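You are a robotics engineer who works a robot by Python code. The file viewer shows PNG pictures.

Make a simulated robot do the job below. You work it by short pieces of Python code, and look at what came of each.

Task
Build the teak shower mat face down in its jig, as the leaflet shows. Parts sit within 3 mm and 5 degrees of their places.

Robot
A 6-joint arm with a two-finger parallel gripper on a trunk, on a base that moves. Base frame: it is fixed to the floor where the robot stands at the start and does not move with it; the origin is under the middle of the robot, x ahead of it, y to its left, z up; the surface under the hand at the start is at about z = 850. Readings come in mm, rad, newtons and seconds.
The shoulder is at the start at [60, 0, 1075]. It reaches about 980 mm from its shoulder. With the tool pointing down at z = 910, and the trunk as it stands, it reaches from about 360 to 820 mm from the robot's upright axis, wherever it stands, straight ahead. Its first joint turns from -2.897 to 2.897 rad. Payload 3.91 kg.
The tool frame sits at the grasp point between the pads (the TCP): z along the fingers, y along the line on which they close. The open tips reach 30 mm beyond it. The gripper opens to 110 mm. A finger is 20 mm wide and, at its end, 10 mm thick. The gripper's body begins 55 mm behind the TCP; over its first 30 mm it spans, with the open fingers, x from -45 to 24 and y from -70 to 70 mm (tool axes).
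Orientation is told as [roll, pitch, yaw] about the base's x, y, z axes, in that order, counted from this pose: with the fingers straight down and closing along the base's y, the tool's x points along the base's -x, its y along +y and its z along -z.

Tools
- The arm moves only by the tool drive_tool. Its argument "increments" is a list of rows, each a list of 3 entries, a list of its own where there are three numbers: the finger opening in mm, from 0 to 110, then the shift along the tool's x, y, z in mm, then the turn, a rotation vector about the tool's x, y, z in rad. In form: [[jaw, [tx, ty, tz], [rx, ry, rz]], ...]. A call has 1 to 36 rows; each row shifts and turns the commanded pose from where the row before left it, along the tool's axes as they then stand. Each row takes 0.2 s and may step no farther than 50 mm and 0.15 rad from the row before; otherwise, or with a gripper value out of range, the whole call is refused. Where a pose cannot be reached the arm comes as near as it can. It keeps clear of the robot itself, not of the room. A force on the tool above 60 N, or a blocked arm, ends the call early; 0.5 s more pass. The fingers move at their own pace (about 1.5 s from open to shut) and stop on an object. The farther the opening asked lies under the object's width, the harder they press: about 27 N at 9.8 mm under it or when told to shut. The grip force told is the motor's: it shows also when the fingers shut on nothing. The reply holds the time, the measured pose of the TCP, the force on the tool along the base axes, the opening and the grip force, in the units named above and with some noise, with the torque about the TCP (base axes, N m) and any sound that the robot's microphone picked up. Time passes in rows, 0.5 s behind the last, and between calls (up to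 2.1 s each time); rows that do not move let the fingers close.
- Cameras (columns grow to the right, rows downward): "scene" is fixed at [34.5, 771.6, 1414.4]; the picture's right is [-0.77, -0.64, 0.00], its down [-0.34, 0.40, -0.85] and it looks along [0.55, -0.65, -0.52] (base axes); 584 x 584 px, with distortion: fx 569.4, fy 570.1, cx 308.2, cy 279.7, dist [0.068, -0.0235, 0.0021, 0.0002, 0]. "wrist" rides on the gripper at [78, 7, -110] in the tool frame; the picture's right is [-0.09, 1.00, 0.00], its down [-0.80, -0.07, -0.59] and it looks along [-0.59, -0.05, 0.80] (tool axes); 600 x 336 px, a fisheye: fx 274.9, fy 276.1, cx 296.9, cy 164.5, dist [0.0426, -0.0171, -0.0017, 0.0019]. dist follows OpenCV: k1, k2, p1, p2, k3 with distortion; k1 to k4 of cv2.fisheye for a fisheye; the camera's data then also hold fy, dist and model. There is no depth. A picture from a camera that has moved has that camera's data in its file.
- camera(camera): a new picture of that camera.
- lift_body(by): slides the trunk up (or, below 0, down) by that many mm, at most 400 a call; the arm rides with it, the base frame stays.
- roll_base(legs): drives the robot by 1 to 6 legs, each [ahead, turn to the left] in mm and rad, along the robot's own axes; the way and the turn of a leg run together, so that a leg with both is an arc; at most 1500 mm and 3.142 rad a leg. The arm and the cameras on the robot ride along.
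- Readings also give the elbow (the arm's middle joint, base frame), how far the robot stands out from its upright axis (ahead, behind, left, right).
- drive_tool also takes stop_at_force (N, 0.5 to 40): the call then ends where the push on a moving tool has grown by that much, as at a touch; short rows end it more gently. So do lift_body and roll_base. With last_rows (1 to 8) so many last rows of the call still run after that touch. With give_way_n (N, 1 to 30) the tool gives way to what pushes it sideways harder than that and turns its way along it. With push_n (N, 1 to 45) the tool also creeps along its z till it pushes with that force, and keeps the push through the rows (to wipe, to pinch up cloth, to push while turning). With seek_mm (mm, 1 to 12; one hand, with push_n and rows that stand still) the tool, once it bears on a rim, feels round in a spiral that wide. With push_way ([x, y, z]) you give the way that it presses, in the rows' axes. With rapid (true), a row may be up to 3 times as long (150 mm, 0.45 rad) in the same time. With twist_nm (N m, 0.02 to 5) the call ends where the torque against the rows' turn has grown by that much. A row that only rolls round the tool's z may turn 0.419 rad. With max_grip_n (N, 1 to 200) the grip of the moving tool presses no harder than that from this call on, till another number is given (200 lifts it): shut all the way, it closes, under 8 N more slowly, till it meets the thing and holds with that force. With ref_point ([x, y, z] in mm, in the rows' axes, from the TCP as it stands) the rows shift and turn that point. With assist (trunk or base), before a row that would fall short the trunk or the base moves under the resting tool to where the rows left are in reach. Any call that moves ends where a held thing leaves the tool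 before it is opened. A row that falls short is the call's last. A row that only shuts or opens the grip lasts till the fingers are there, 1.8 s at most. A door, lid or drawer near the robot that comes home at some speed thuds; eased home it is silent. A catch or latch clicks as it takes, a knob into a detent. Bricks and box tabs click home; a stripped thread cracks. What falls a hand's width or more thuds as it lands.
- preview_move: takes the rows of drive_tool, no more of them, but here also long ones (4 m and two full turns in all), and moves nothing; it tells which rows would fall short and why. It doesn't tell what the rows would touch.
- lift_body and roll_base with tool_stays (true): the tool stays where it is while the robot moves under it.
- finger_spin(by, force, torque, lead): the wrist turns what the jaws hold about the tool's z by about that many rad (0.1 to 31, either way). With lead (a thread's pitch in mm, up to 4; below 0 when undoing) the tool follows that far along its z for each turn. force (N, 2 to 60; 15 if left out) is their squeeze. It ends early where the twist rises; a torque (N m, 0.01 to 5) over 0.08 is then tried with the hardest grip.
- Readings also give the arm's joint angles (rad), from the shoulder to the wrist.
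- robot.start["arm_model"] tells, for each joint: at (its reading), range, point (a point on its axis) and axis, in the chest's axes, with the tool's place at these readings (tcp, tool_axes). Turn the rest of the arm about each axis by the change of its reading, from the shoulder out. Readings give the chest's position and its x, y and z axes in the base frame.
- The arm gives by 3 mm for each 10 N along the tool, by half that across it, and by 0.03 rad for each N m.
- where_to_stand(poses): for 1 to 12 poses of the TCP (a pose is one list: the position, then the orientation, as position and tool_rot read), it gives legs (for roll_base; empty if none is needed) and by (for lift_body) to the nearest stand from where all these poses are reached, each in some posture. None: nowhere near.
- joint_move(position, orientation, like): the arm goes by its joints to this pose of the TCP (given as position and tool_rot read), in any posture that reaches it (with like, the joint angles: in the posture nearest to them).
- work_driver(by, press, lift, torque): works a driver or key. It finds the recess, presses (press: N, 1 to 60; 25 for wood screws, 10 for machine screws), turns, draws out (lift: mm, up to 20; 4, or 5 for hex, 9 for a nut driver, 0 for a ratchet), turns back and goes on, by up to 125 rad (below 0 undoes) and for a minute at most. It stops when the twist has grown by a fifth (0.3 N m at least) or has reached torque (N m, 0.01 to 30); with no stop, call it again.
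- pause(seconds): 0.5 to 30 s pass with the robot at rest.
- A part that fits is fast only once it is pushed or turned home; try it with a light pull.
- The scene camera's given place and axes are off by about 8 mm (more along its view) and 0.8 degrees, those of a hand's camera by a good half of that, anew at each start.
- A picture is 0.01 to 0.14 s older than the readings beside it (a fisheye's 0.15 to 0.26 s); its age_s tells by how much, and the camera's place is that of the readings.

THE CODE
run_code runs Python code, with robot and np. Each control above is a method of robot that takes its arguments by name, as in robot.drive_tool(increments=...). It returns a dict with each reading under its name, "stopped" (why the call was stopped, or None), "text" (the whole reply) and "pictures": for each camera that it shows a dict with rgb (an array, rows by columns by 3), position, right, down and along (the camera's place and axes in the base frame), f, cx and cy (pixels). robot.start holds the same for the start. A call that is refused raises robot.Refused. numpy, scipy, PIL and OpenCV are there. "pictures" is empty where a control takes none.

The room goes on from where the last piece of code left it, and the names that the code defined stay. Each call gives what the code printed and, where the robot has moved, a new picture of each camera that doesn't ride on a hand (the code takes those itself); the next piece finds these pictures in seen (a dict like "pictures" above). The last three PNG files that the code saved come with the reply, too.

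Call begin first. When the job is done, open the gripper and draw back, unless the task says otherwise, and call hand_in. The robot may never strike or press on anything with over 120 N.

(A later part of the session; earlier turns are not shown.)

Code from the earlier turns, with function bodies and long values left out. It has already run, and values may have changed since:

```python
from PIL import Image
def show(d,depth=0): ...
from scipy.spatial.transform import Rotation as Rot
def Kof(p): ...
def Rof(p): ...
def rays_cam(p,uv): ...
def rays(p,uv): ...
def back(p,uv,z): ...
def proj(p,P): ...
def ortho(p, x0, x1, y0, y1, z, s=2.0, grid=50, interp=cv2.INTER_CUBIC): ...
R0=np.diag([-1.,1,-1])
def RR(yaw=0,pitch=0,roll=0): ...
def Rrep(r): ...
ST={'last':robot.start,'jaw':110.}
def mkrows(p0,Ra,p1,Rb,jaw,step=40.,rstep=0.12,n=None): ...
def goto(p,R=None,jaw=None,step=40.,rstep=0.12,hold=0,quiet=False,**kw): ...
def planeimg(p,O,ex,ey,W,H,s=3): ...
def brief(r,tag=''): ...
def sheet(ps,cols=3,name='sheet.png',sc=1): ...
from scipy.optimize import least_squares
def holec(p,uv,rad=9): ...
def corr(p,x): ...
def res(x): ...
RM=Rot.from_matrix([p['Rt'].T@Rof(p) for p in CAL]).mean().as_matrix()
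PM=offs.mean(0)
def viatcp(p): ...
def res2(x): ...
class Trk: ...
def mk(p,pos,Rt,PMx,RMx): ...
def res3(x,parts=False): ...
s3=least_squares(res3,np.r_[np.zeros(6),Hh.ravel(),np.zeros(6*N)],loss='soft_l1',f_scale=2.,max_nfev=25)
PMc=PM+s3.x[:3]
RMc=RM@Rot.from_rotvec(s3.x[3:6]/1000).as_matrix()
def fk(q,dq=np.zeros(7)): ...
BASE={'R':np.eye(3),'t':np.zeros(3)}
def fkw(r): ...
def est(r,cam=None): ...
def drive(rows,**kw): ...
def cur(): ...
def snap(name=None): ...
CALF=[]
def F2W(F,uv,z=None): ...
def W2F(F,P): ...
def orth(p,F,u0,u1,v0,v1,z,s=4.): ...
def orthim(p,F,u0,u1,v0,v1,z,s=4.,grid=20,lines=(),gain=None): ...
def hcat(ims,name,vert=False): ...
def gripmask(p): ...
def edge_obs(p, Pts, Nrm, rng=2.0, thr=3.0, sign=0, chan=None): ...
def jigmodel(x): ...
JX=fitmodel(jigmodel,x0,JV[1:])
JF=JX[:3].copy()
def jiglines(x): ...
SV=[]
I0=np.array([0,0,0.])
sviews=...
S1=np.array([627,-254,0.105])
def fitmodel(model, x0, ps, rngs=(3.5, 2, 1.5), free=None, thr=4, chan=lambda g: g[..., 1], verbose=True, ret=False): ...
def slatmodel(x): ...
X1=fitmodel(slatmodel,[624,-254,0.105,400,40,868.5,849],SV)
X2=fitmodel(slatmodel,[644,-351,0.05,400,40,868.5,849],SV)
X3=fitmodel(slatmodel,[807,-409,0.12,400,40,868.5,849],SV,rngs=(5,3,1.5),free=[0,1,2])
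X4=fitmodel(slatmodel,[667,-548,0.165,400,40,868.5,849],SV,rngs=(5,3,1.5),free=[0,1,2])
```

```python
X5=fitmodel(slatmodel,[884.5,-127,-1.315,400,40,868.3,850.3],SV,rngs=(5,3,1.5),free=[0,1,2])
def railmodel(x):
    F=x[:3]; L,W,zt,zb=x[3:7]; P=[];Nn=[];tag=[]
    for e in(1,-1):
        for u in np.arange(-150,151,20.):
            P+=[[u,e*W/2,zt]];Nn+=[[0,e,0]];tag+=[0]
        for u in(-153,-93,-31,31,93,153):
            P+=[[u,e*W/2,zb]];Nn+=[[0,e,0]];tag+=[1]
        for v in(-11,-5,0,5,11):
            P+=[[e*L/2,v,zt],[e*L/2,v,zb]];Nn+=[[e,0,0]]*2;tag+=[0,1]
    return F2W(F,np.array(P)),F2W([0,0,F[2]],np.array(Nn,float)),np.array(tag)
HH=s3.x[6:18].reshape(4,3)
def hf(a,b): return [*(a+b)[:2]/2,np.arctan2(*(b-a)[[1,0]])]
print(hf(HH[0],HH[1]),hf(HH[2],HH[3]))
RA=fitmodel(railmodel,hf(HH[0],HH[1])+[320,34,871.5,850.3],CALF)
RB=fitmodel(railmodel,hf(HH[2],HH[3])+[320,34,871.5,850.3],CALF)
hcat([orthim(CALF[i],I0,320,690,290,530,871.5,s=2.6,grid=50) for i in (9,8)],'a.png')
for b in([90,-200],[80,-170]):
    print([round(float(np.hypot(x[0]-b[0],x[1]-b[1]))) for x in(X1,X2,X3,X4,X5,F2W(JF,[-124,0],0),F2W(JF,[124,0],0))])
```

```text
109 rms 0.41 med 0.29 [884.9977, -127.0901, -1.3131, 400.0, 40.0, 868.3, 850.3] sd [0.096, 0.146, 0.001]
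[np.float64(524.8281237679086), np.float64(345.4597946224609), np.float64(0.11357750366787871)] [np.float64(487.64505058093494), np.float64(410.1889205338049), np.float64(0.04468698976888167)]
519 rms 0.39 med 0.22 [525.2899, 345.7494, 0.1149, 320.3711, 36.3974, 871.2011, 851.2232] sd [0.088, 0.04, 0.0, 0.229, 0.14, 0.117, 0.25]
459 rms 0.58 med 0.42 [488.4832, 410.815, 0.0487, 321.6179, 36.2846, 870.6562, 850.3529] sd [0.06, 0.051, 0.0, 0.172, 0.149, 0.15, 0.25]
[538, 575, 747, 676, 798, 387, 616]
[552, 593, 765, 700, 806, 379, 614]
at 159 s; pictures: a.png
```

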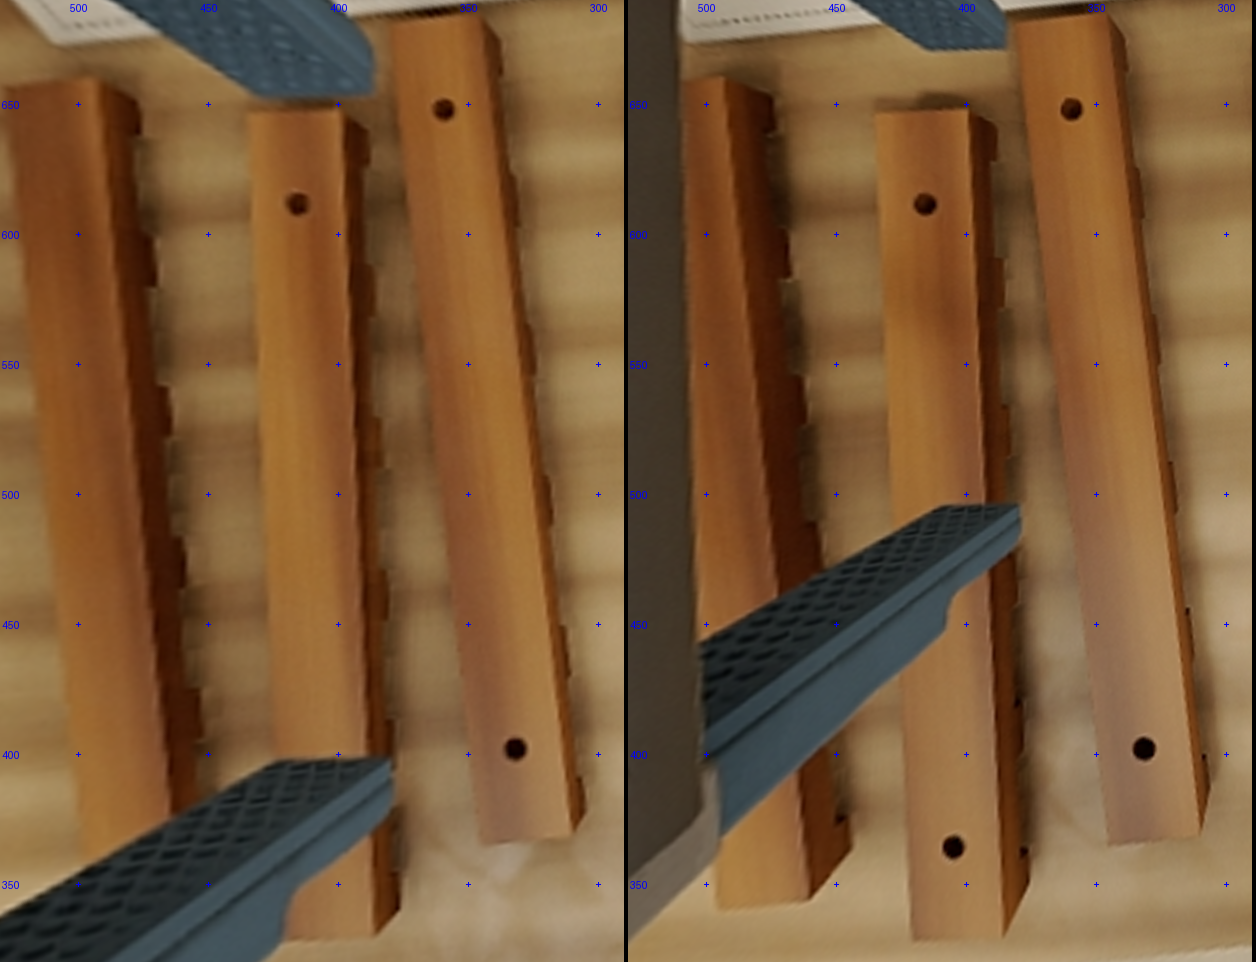

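```python
RC=fitmodel(railmodel,[500,488,0.115,320.5,36,871,850.5],CALF,rngs=(6,3,1.5),free=[0,1,2])
def still(n=3,jaw=None,**kw):
    return drive([[float(ST['jaw'] if jaw is None else jaw),[0,0,0],[0,0,0]]]*n,**kw)
def mf(r): return np.array(r.get('mean force',r['ft_force']),float)
def fine(P,R,jaw=None,tol=0.45,tries=2):
    r=goto(P,R,jaw,quiet=True)
    for k in range(tries):
        p,Rc=cur()
        if r['stopped'] or (np.abs(p-P).max()<tol and np.abs(Rot.from_matrix(Rc@R.T).as_rotvec()).max()<0.0016): break
        r=goto(P,R,jaw,quiet=True)
    return r
r=goto([500,-225,930],RR(0.1),jaw=20,hold=4)
r=goto([500,-222,889],RR(0.1))
r=goto([500,-222,875],RR(0.1),step=1.0,stop_at_force=3)
print(cur()[0]); r=still(); brief(r); print(cur()[0])
r=goto([500,-222,930],RR(0.1))
r=goto([529,37,930],RR(0.1)); r=goto([529,37,899],RR(0.1))
r=goto([529,37,884],RR(0.1),step=1.0,stop_at_force=3)
print(cur()[0]); r=still(); brief(r); print(cur()[0])
r=goto([529,37,960],RR(0.1))
```

```text
211 rms 0.61 med 0.39 [500.2515, 493.8283, 0.1208, 320.5, 36.0, 871.0, 850.5] sd [0.067, 0.085, 0.001]
 t 160.1 p [500.7, -223.9, 930.7] rot [0.003, -0.001, 0.099] F [-0.9, -0.2, 0.9] T [0.0, 0.0, -0.01] w 19.7 g 0.0 stop None
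    > mean force: [0.5, 0.3, 0.2]
 t 160.9 p [500.9, -222.9, 890.6] rot [0.003, -0.001, 0.099] F [1.2, 0.6, 0.0] T [-0.01, -0.01, 0.02] w 19.7 g 0.1 stop None
 t 164.2 p [500.8, -224.4, 880.2] rot [0.003, -0.001, 0.099] F [0.0, -0.1, 0.5] T [-0.03, 0.0, -0.01] w 19.7 g 0.0 stop stopped in row 14: the force on the tool changed by as much as was asked; the commanded pose now lies on the row's line, as far along as the tool got
    > stopped in row 14: the force on the tool changed by as much as was asked; the commanded pose now lies on the row's line, as far along as the tool got
[ 499.87 -223.02  879.48]
 t 164.8 p [500.8, -224.4, 880.2] rot [0.003, -0.001, 0.099] F [0.1, 0.2, 0.5] T [-0.04, 0.01, 0.02] w 19.7 g 0.1 stop None
    > mean force: [0.01, 0.27, 0.81]
[ 499.87 -223.02  879.48]
 t 165.7 p [499.5, -220.4, 931.1] rot [-0.008, 0.002, 0.098] F [0.3, -0.1, -0.7] T [0.02, -0.01, 0.01] w 19.7 g 0.1 stop None
 t 167.5 p [528.9, 36.5, 930.4] rot [-0.002, 0.0, 0.099] F [0.1, -0.6, 0.5] T [-0.02, 0.0, -0.01] w 19.7 g 0.2 stop None
 t 168.1 p [527.9, 36.5, 899.0] rot [0.003, -0.005, 0.106] F [0.3, 1.3, 0.7] T [-0.05, -0.01, 0.0] w 19.7 g 0.1 stop None
 t 170.4 p [528.0, 36.7, 892.8] rot [0.003, 0.0, 0.1] F [-1.1, 0.3, 1.1] T [0.0, -0.01, -0.02] w 19.7 g 0.1 stop stopped in row 9: the force on the tool changed by as much as was asked; the commanded pose now lies on the row's line, as far along as the tool got
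    > stopped in row 9: the force on the tool changed by as much as was asked; the commanded pose now lies on the row's line, as far along as the tool got
[528.21  36.69 891.73]
 t 171.1 p [528.0, 36.6, 892.8] rot [0.003, 0.0, 0.1] F [-1.4, 0.5, -0.1] T [-0.03, -0.01, 0.02] w 19.7 g 0.1 stop None
    > mean force: [-0.19, 0.24, 1.01]
[528.21  36.67 891.73]
 t 172.0 p [529.1, 37.4, 961.2] rot [0.003, -0.002, 0.101] F [0.1, 0.2, -0.7] T [-0.01, 0.02, 0.0] w 19.7 g 0.1 stop None
at 172 s; pictures: scene
```

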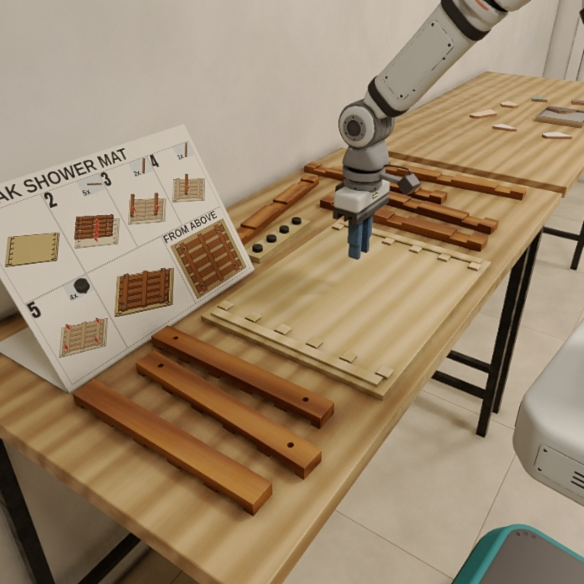

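```python
def err(P,R):
    p,Rc=cur(); return np.r_[p-P,Rot.from_matrix(Rc@R.T).as_rotvec()*1000]
def rel(dp,dw=(0,0,0),n=1,jaw=None,hold=0,**kw):
    p,R=cur(); rows=mkrows(p,R,p+np.array(dp,float),Rot.from_rotvec(dw).as_matrix()@R,ST['jaw'] if jaw is None else jaw,n=n)
    return drive(rows+[[rows[0][0],[0,0,0],[0,0,0]]]*hold,**kw)
P=np.array([529,37,930.]);R=RR(JF[2]+np.pi/2)
goto(P,R,quiet=True); print(err(P,R))
for k in range(3): goto(P,R,quiet=True); print('corr',err(P,R))
for k in range(3): rel([0,0,-5],n=3); P[2]-=5; print('down',err(P,R))
for k in range(2): goto(P,R,quiet=True); print('corr',err(P,R))
for k in range(3): rel([0,0,-3],n=4); P[2]-=3; print('down',err(P,R))
for k in range(3): rel([0.5,0,0],n=1); P[0]+=.5; print('x',err(P,R))
for k in range(3): rel([-0.5,0,0],n=1); P[0]-=.5; print('x',err(P,R))
rel([0,0,40],n=2); P[2]+=40; print('up',err(P,R))
still(5); print('still',err(P,R))
```

```text
[ 0.61 -0.9  -0.11 -1.66  5.85  1.46]
corr [ 0.13  0.43 -0.72 -1.77 -2.21 -0.53]
corr [-0.57  0.11  0.15 -1.77 -2.21 -0.53]
corr [ 0.51 -0.88  0.14 -1.99 -0.22 -0.54]
down [ 0.42  0.06  0.14 -1.99 -0.22 -0.54]
down [ 0.56 -0.76  0.25 -1.99 -0.22 -0.54]
down [ 0.52  0.08 -1.05 -1.77 -2.21 -0.53]
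corr [-0.16 -0.44  1.05  4.64  3.53 -1.53]
corr [ 0.28 -0.19 -0.13 -0.88 -1.1  -2.54]
down [ 0.87  0.27 -0.23 -1.1   0.88 -2.54]
down [ 0.3  -0.8  -0.24 -1.1   0.88 -2.54]
down [ 0.53  0.09  0.35 -1.1   0.88 -2.54]
x [ 0.17  0.09  0.37 -1.1   0.88 -2.54]
x [-0.33  0.09  0.37 -1.1   0.88 -2.54]
x [ 0.32 -0.81  0.   -1.1   0.88 -2.54]
x [ 0.8  -0.81  0.   -1.1   0.88 -2.54]
x [ 0.5   0.22 -0.37 -1.1   0.88 -2.54]
x [-0.83 -0.12  0.52 -1.1   0.88 -2.54]
up [ 0.2  -0.2   1.13 -0.88 -1.1  -2.54]
still [ 0.56 -0.17  1.24 -1.1   0.88 -2.54]
at 188 s; pictures: scene
```

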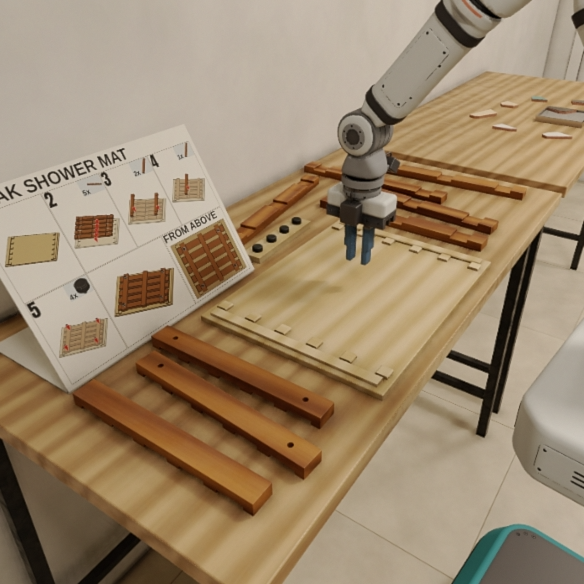

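```python
FKR=Rot.from_rotvec(np.array([-0.12,0.47,-0.27])/1000).as_matrix()
def est(r,cam=None):
    Rs=[Rrep(r),BASE['R']@FKR@fk(r['joint angles'])[1]]
    if cam is not None: Rs.append(Rof(cam)@RM.T)
    Rt=Rot.from_matrix(Rs).mean().as_matrix()
    a=fkw(r)/0.4**2+np.array(r['position'])/0.7**2; w=1/0.4**2+1/0.7**2
    if cam is not None: a=a+(cam['position']-Rt@PM)/0.7**2; w+=1/0.7**2
    return a/w,Rt
def look(name=None):
    q=snap(name); ST['fused']=(ST['last'],q['tcp'],q['Rt']); return q
def cur():
    f=ST.get('fused')
    if f is not None and f[0] is ST['last']: return f[1].copy(),f[2].copy()
    return est(ST['last'])
X1=fitmodel(slatmodel,list(X1[:3])+[400.8,40.5,868.2,850.3],SV,free=[0,1,2])
X2=fitmodel(slatmodel,list(X2[:3])+[400.8,40.5,868.2,850.3],SV,free=[0,1,2])
goto([X1[0],X1[1],940],RR(X1[2]),jaw=56)
goto([X1[0],X1[1],905],RR(X1[2]),step=15)
p=look('w.png'); print(err([X1[0],X1[1],905],RR(X1[2])))
orthim(p,X1[:3],-100,60,-60,60,868.2,s=5,grid=20,lines=[[[-100,20],[100,20]],[[-100,-20],[100,-20]],[[17.5,-25],[17.5,25]],[[-17.5,-25],[-17.5,25]]]).save('a.png')
```

```text
259 rms 0.58 med 0.37 [625.5796, -253.3243, 0.108, 400.8, 40.5, 868.2, 850.3] sd [0.096, 0.052, 0.0]
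310 rms 0.59 med 0.44 [644.3753, -350.9747, 0.0529, 400.8, 40.5, 868.2, 850.3] sd [0.093, 0.054, 0.0]
 t 191.5 p [625.3, -252.3, 939.9] rot [0.004, 0.003, 0.115] F [-0.8, -0.4, -0.3] T [0.0, 0.0, 0.03] w 55.3 g 0.0 stop None
 t 192.6 p [625.8, -253.8, 905.3] rot [-0.005, 0.0, 0.108] F [0.5, -0.5, -0.7] T [0.04, -0.02, -0.02] w 55.3 g 0.0 stop None
[ 0.14 -0.34 -0.39 -5.12 -1.8  -0.51]
at 193 s; pictures: scene, w.png, a.png
```

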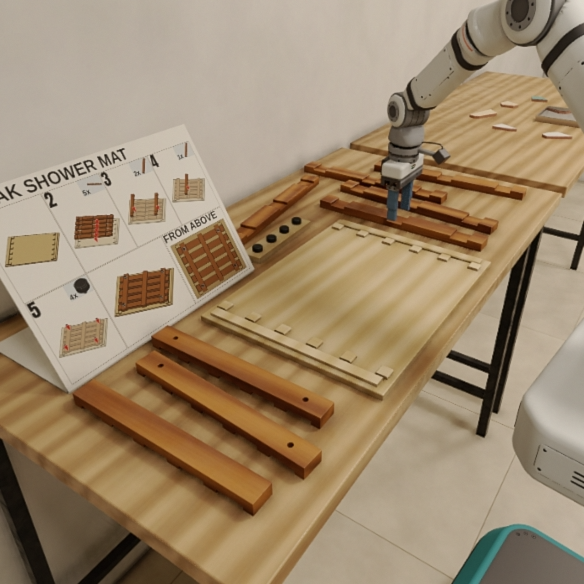

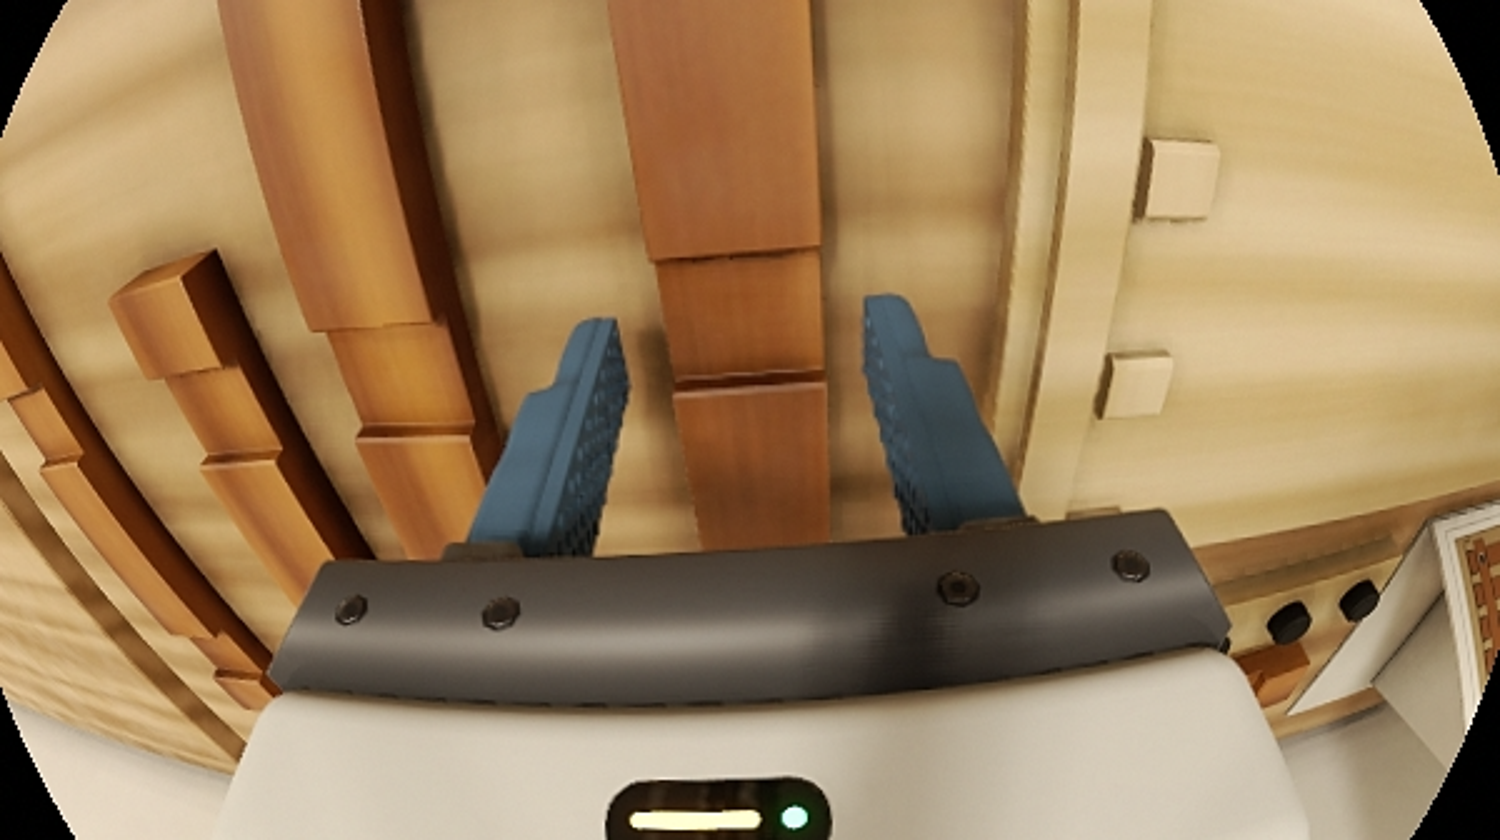

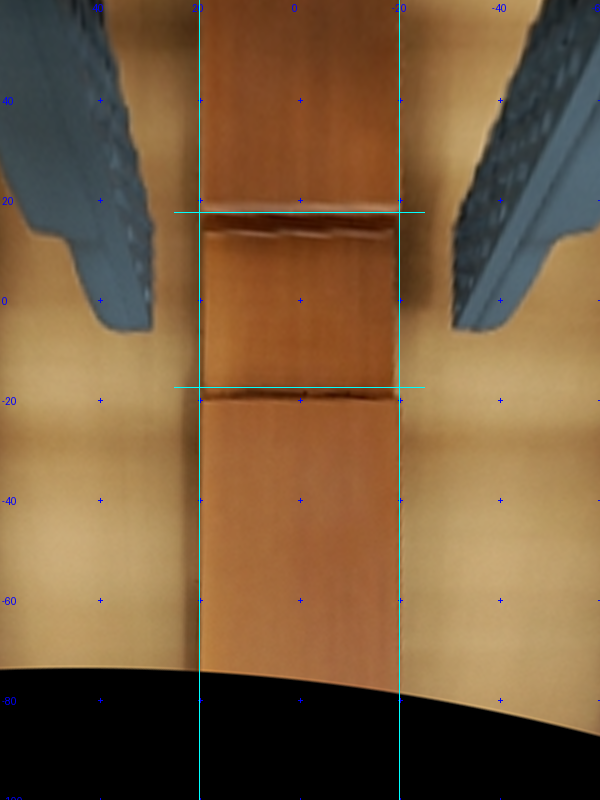

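```python
G=F2W(X1[:3],[-0.4,0],882.3); RG=RR(X1[2])
r=goto(G,RG,step=5,stop_at_force=6); print(err(G,RG))
r=still(4,jaw=26); brief(r); pg=look(); print(err(G,RG))
r=rel([0,0,10],n=4); r=rel([0,0,30],n=3,hold=3); brief(r)
ph=look('w.png')
def toolview(p):
    # the picture's camera in a frame fixed to the tool: x = -tool x, y = tool y, z up, origin TCP
    q=dict(p); q.pop('mask',None); q['position']=R0@PMc; q['right'],q['down'],q['along']=(R0@RMc).T; return q
LN=[[[-100,20],[100,20]],[[-100,-20],[100,-20]],[[19.5,-25],[19.5,25]],[[-19.5,-25],[-19.5,25]]]
hcat([orthim(toolview(q),I0,-90,60,-45,45,868.2-pg['tcp'][2],s=6,grid=10,lines=LN) for q in(pg,ph)],'a.png')
```

```text
t 194.7 p [625.5, -253.2, 883.2] rot [0.003, 0.003, 0.108] F [-0.3, 0.4, 1.1] T [0.01, -0.01, -0.01] w 55.3 g 0.0 stop None
[-0.59  0.3   0.48  1.98  3.44  0.34]
 t 196.0 p [625.8, -253.1, 883.0] rot [0.003, 0.003, 0.108] F [-0.3, -0.3, 0.1] T [-0.01, 0.02, -0.02] w 39.7 g 27.0 stop None
    > mean force: [-0.15, 0.05, 0.2]
[-0.46  0.34  0.33  1.72  3.44 -0.64]
 t 198.9 p [625.2, -252.8, 923.7] rot [0.003, 0.003, 0.108] F [-0.2, 0.3, -1.3] T [0.0, 0.02, 0.0] w 39.7 g 27.1 stop None
    > mean force: [-0.21, -0.09, -1.87]
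at 199 s; pictures: scene, w.png, a.png
```

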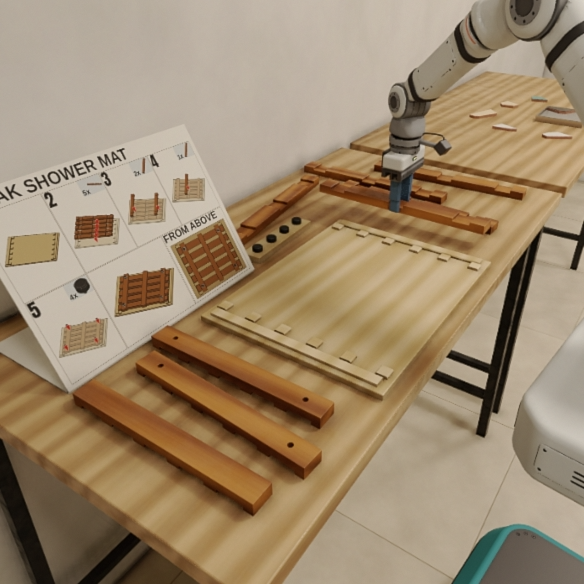

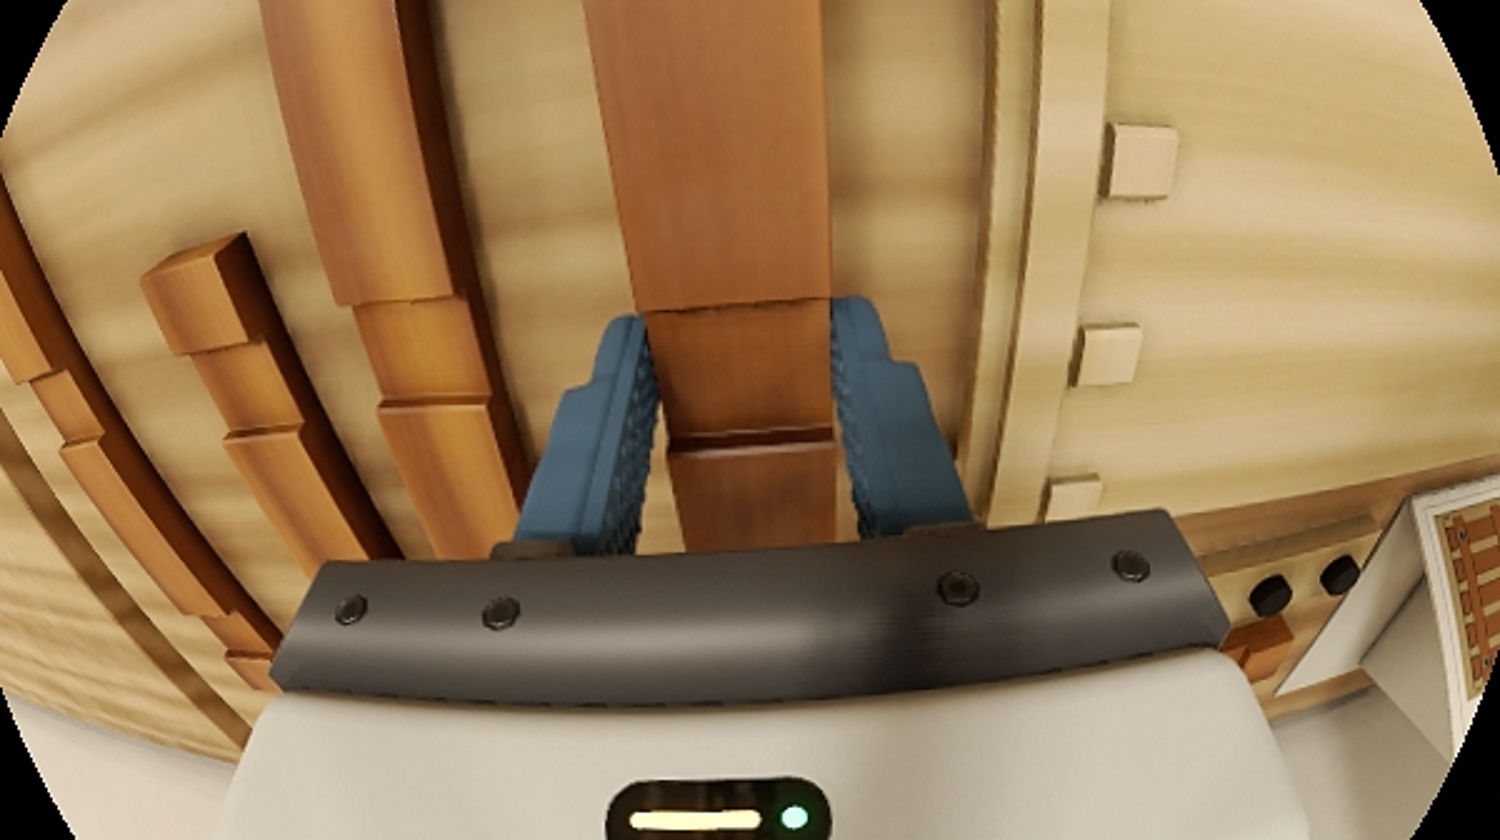

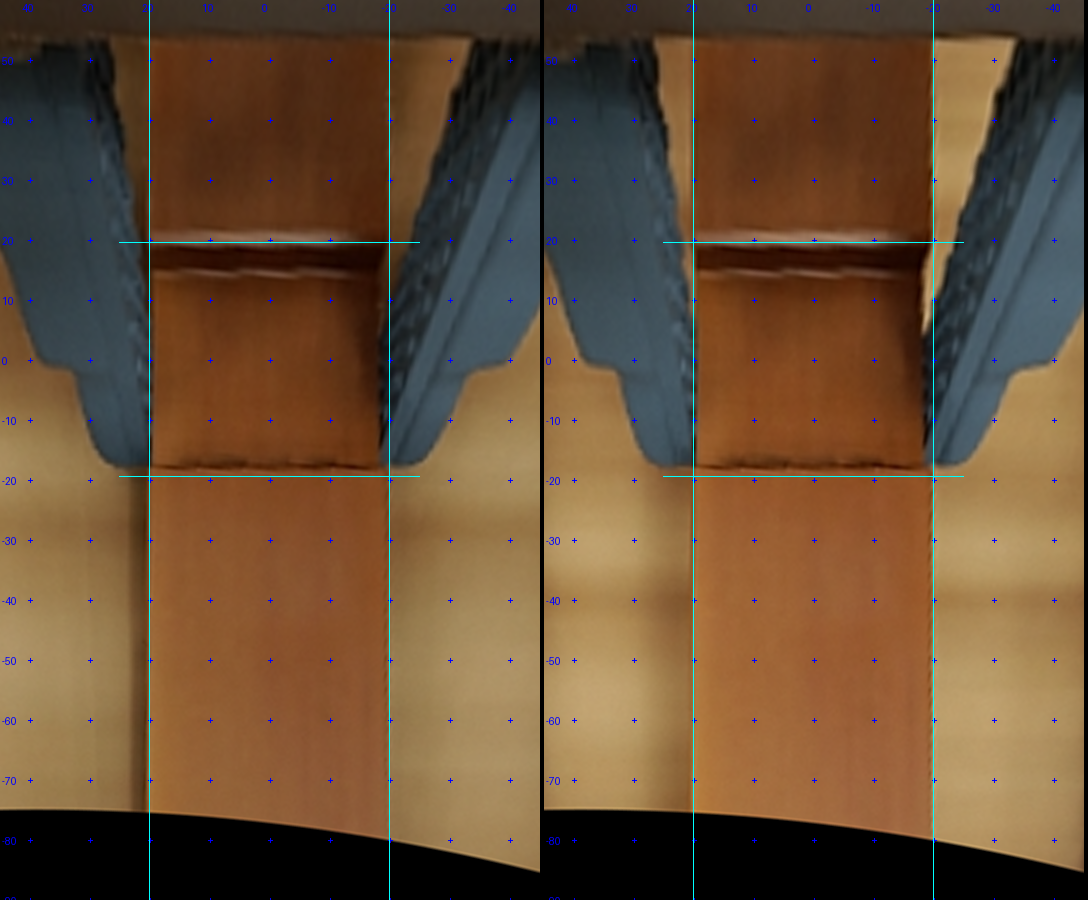

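```python
def inhand(p,ztop,W=40.,us=None):
    q=toolview(p)
    if us is None: us=list(np.arange(-72,-22,4.))+list(np.arange(26,50,4.))
    out={}
    for e in(1,-1):
        P=np.array([[u,e*W/2,ztop] for u in us]); Nn=np.array([[0,e,0.]]*len(us))
        q['mask']=np.zeros((336,600),bool)
        oo=edge_obs(q,P,Nn,1.8,3,1,lambda g:g[...,1])
        B=back(q,[o[1] for o in oo],ztop); out[e]=B
    A=np.array([[1,b[0],e] for e in(1,-1) for b in out[e]]); y=np.array([b[1] for e in(1,-1) for b in out[e]])
    s=least_squares(lambda x:A@x-y,[0,0,W/2],loss='soft_l1',f_scale=0.1)
    return s.x[0],s.x[1],2*s.x[2],np.median(np.abs(s.fun)),len(y)
zt=868.1-pg['tcp'][2]
print(inhand(pg,zt),inhand(ph,zt))
def target(F,u,v,yawoff,zc,off,tilt=np.eye(3)):
    # F frame, part centre (u,v), part yaw F[2]+yawoff, TCP height zc; off=(du,dv,dyaw) of the part in the tool view
    yaw=F[2]+yawoff-off[2]; c=F2W(F,[u,v],zc)
    R=RR(yaw)@tilt
    c[:2]-=Rot.from_euler('z',yaw).as_matrix()[:2,:2]@np.array(off[:2])
    return c,R
def tiltof(p):
    yaw=np.arctan2(-p['Rt'][1,0],-p['Rt'][0,0]); return RR(yaw).T@p['Rt']
ih=inhand(ph,zt); OFF=(1.2,ih[0]*0.5,ih[1]*0.5)
TP,TRr=target(JF,124,0,np.pi/2,pg['tcp'][2]+12,OFF,tiltof(pg))
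p0,_=cur(); goto([p0[0],p0[1],950],step=15)
goto([TP[0]-30,TP[1]-60,950],TRr,step=15,rstep=0.07)
goto(TP+[0,0,25],TRr,step=10)
goto(TP+[0,0,9],TRr,step=4,stop_at_force=4); p=look('w.png'); print(err(TP+[0,0,9],TRr),inhand(p,zt))
def scenepic(box=(190,200,510,410),k=5,name='s.png'):
    q=robot.camera(camera='scene')['pictures']['scene']
    Image.fromarray(q['rgb']).crop(box).resize(((box[2]-box[0])*k,(box[3]-box[1])*k),Image.LANCZOS).save(name); return q
sq=scenepic()
```

```text
(np.float64(0.6884390200390228), np.float64(-0.002853266639775033), np.float64(41.237348027076926), np.float64(0.06534155170507105), 34) (np.float64(0.35404072762007605), np.float64(-0.0016398255215592011), np.float64(40.35265281289766), np.float64(0.07148044447556146), 35)
 t 200.4 p [625.4, -253.9, 949.4] rot [0.003, 0.003, 0.108] F [0.2, 0.3, -1.7] T [-0.01, 0.02, 0.0] w 39.7 g 26.7 stop None
 t 202.1 p [625.0, -204.5, 949.4] rot [0.001, 0.004, 0.415] F [0.7, 0.3, -0.9] T [0.0, -0.01, 0.02] w 25.7 g 0.1 stop stopped in row 6: the held thing left the tool; the commanded pose is now the measured one
    > stopped in row 6: the held thing left the tool; the commanded pose is now the measured one
 t 207.6 p [652.6, 48.9, 921.1] rot [0.003, 0.007, 1.682] F [-0.4, 1.1, -0.2] T [-0.03, -0.01, 0.03] w 25.7 g 0.0 stop None
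 t 209.1 p [653.4, 50.7, 903.5] rot [0.003, 0.007, 1.682] F [0.1, -0.3, 0.1] T [0.02, 0.0, 0.01] w 25.7 g 0.1 stop None
[ 0.12  0.75 -0.81 -3.66  0.08 -1.21] (np.float64(-0.808681232886596), np.float64(-0.008355692848811694), np.float64(39.68129596329802), np.float64(0.25026831418574425), 6)
at 210 s; pictures: scene, w.png, s.png
```

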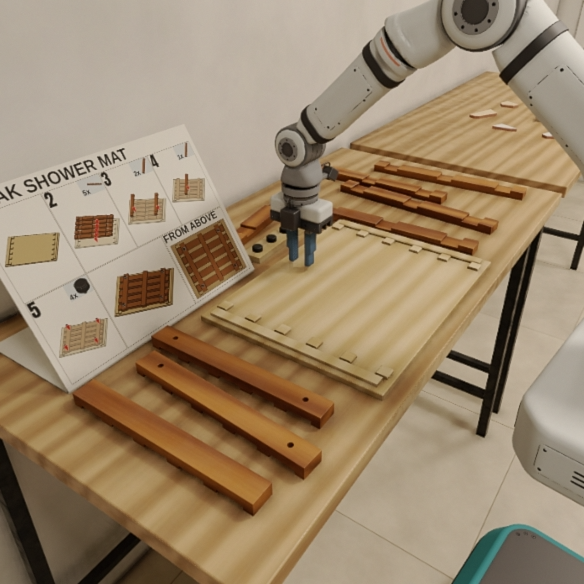

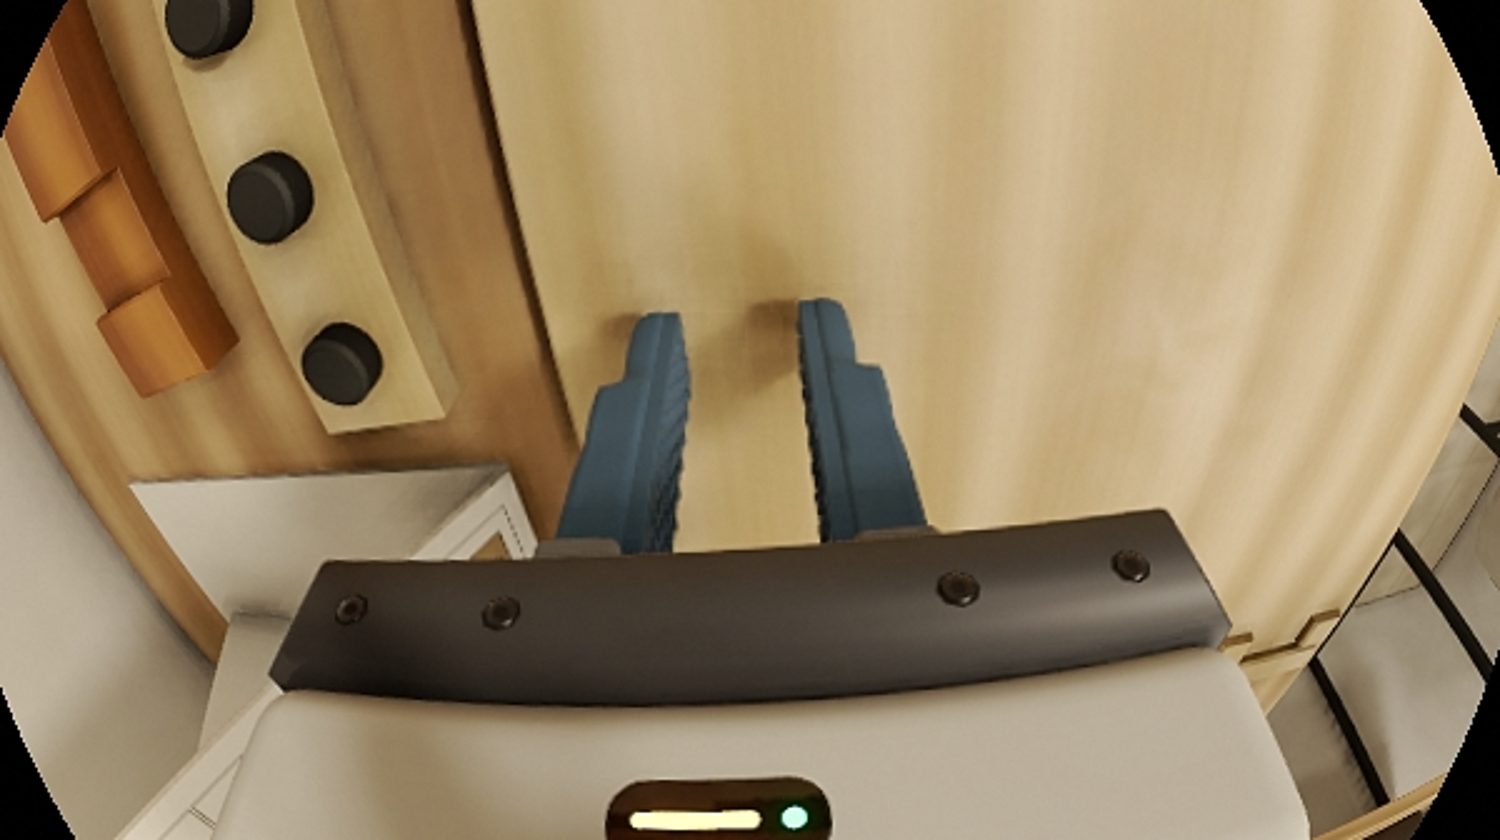

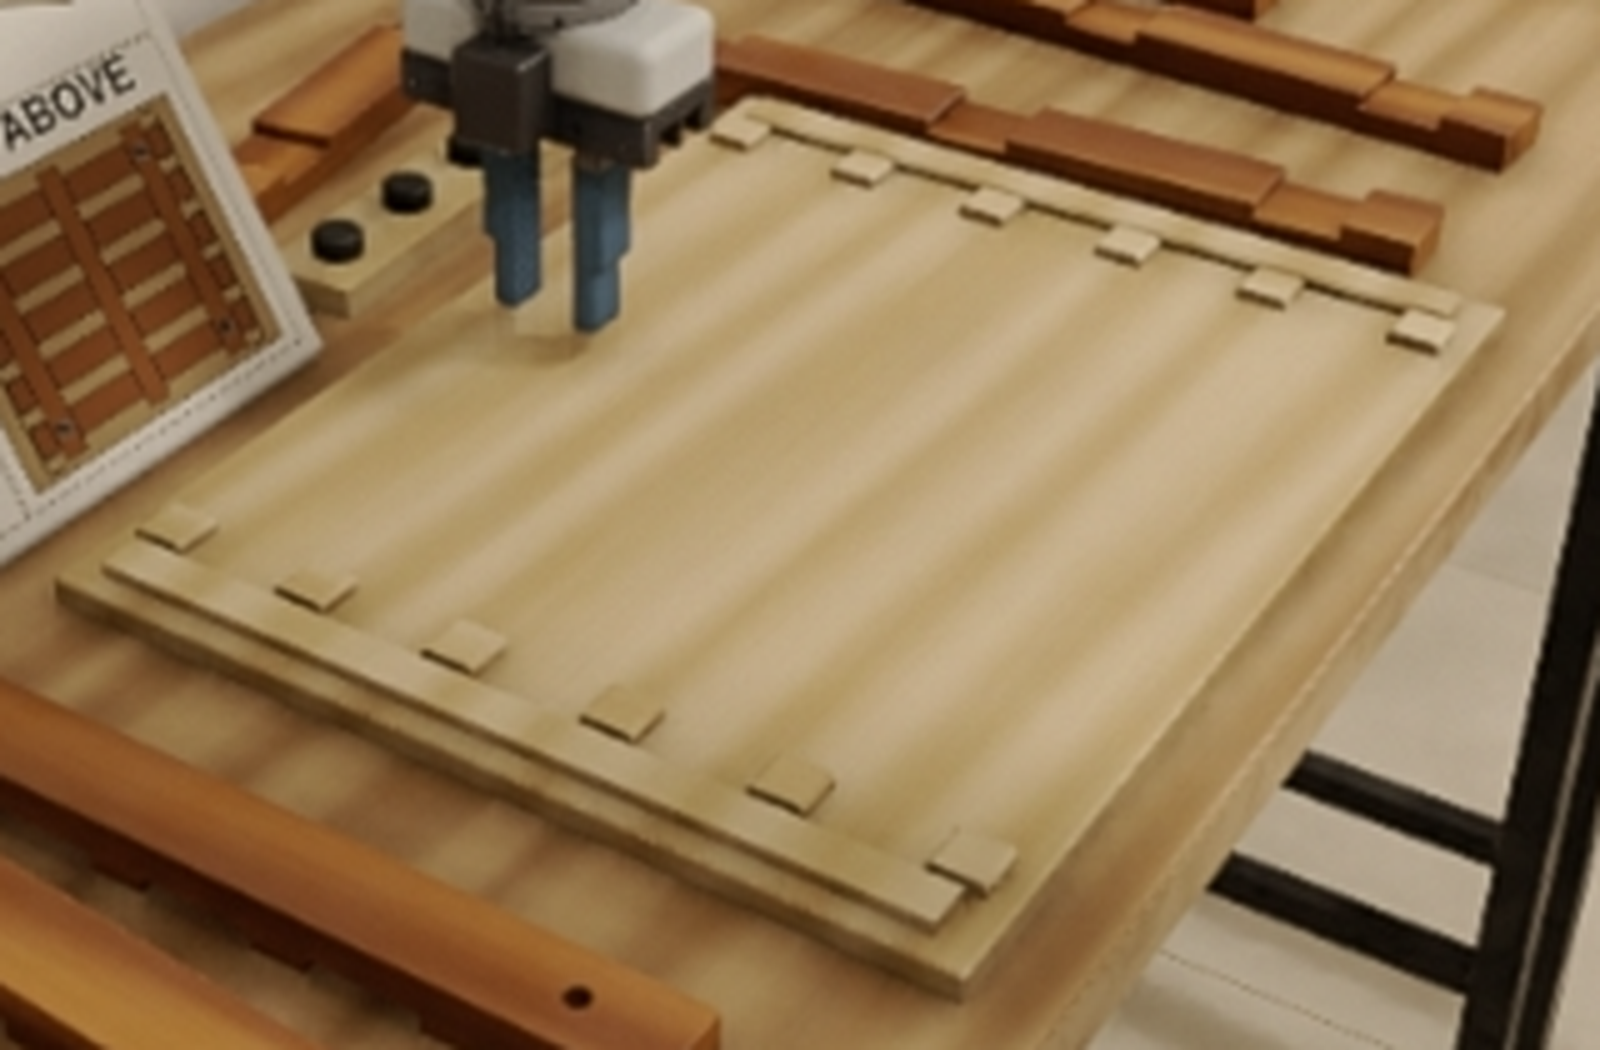

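```python
class Stop(Exception): pass
def goto(p,R=None,jaw=None,step=40.,rstep=0.12,hold=0,quiet=False,ok=False,**kw):
    p0,Ra=cur()
    if R is None: R=Ra
    if jaw is None: jaw=ST['jaw']
    rows=mkrows(p0,Ra,p,R,jaw,step,rstep)+[[float(jaw),[0,0,0],[0,0,0]]]*hold
    while rows:
        r=drive(rows[:36],**kw); rows=rows[36:]
        if r['stopped']: break
    if not quiet or r['stopped']: brief(r)
    if r['stopped'] and not ok: raise Stop(r['stopped'])
    return r
p0,_=cur(); goto([p0[0],p0[1],980],jaw=110,quiet=True)
V1=[]
for P,R in [([730,-210,970],RR(1.67)),([620,-210,1000],RR(1.67)),([490,-230,960],RR(1.67)),([460,-240,960],RR(0.1)),([620,-225,960],RR(0.1)),([790,-205,960],RR(0.1))]:
    goto(P,R,quiet=True); V1.append(look())
sheet(V1)
hcat([orthim(V1[i],JF,-130,330,-310,-160,868,s=2.2,grid=20,lines=jiglines(JX)) for i in (0,1,2,4)],'a.png')
```

```text
at 224 s; pictures: scene, sheet.png, a.png
```

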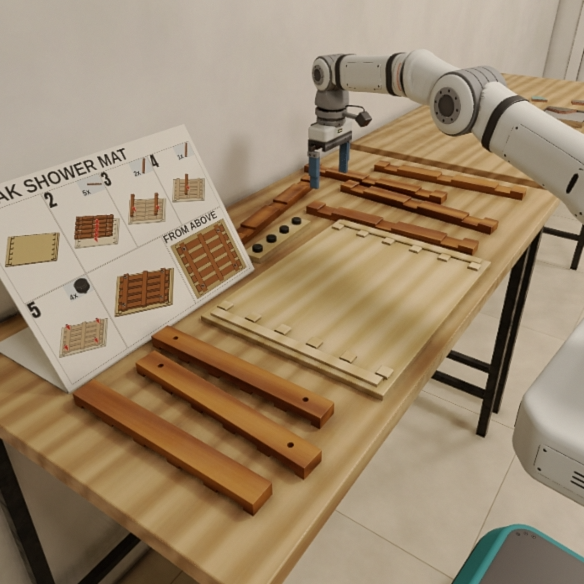

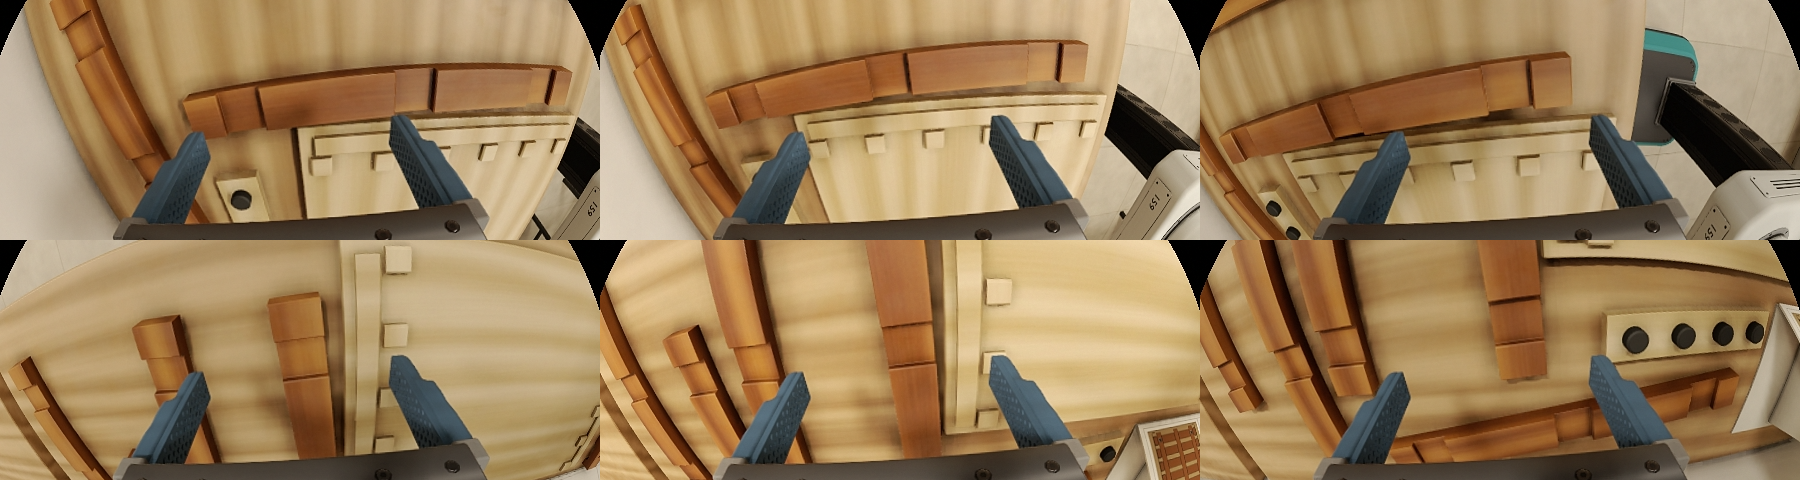

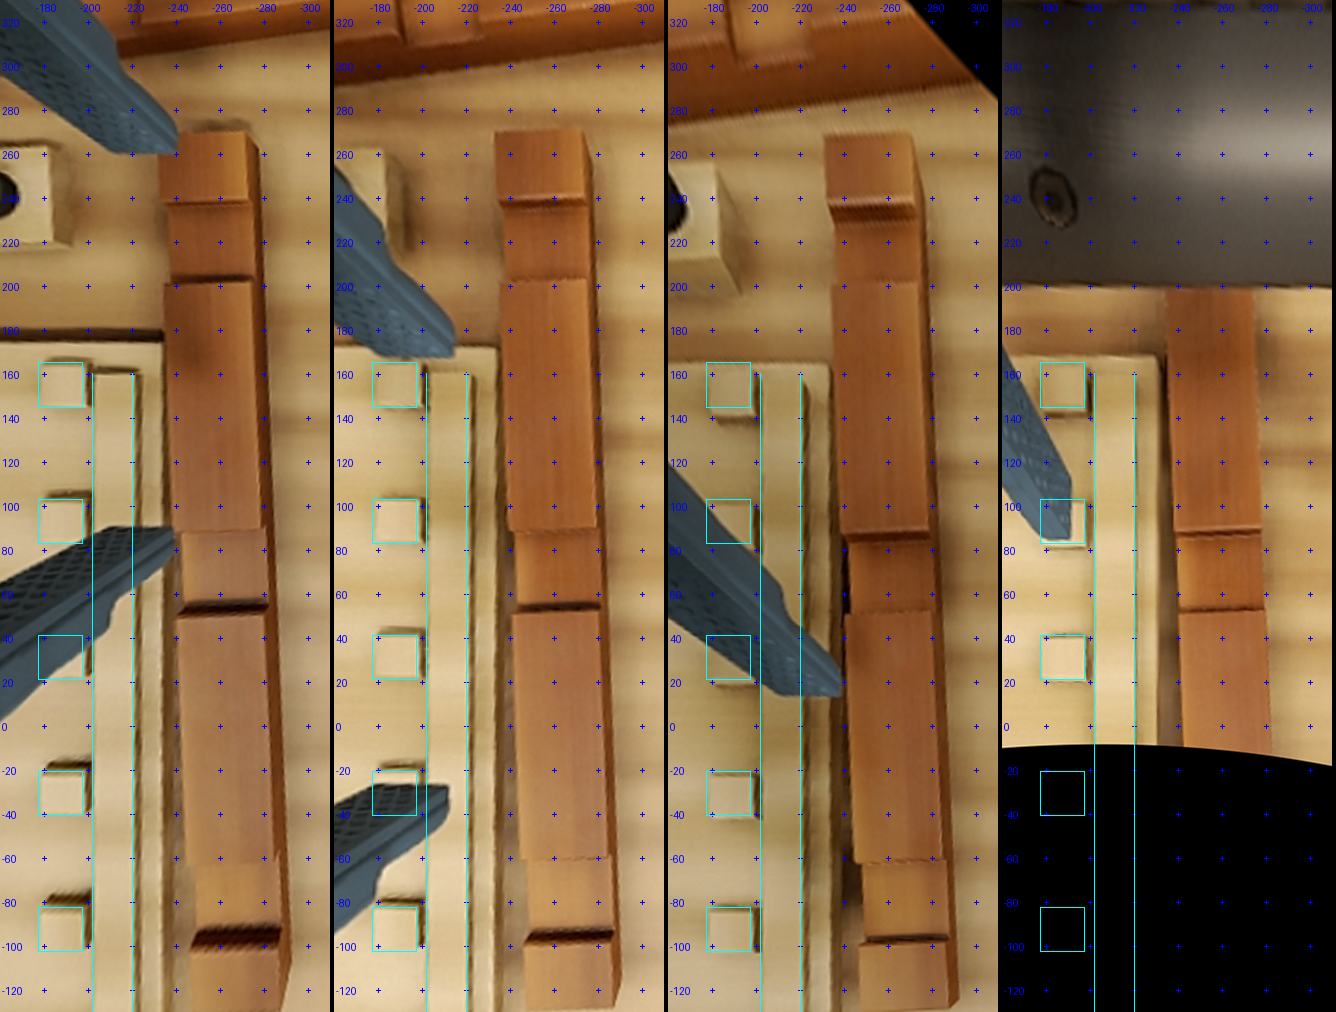

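```python
SD=[400.8,40.5,868.2,850.3]
c=F2W(JF,[71,-259.5],0)
X1=fitmodel(slatmodel,[c[0],c[1],0.144]+SD,V1,free=[0,1,2])
def ramp(n,k=3):
    w=np.ones(n)
    for i in range(min(k,n//2)): w[i]=w[n-1-i]=(i+0.5)/k
    return w/w.sum()
def smooth(p,R=None,v=8.,w=0.04,k=4,quiet=False,ok=False,**kw):
    # eased straight move: at most v mm and w rad a row
    p0,Ra=cur(); p=np.array(p,float)
    if R is None: R=Ra
    rv=Rot.from_matrix(Ra.T@R).as_rotvec(); m=max(np.linalg.norm(p-p0)/v,np.linalg.norm(rv)/w)
    tot=int(np.ceil(m/(36-k))) if m>0 else 1
    Rc=Ra.copy()
    for c in range(tot):
        n=int(np.ceil(m/tot))+k; rows=[]
        for f in ramp(n,k)/tot:
            rows.append([float(ST['jaw']),(Rc.T@((p-p0)*f)).tolist(),(rv*f).tolist()]); Rc=Rc@Rot.from_rotvec(rv*f).as_matrix()
        r=drive(rows,**kw)
        if r['stopped']: break
    if not quiet or r['stopped']: brief(r)
    if r['stopped'] and not ok: raise Stop(r['stopped'])
    return r
G=F2W(X1[:3],[118,0],882.5); RG=RR(X1[2])
goto(G+[0,0,50],RG,jaw=52,hold=3,quiet=True); goto(G+[0,0,23],RG,step=10)
p=look('w.png')
orthim(p,JF,110,290,-320,-190,862,s=5,grid=10).save('a.png')
```

```text
110 rms 0.59 med 0.39 [628.4789, -212.9784, 0.1499, 400.8, 40.5, 868.2, 850.3] sd [0.154, 0.071, 0.001]
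 t 226.4 p [746.0, -195.4, 905.8] rot [0.0, 0.001, 0.151] F [0.0, 1.7, -0.5] T [0.0, 0.0, 0.02] w 52.2 g 0.1 stop None
at 227 s; pictures: scene, w.png, a.png
```

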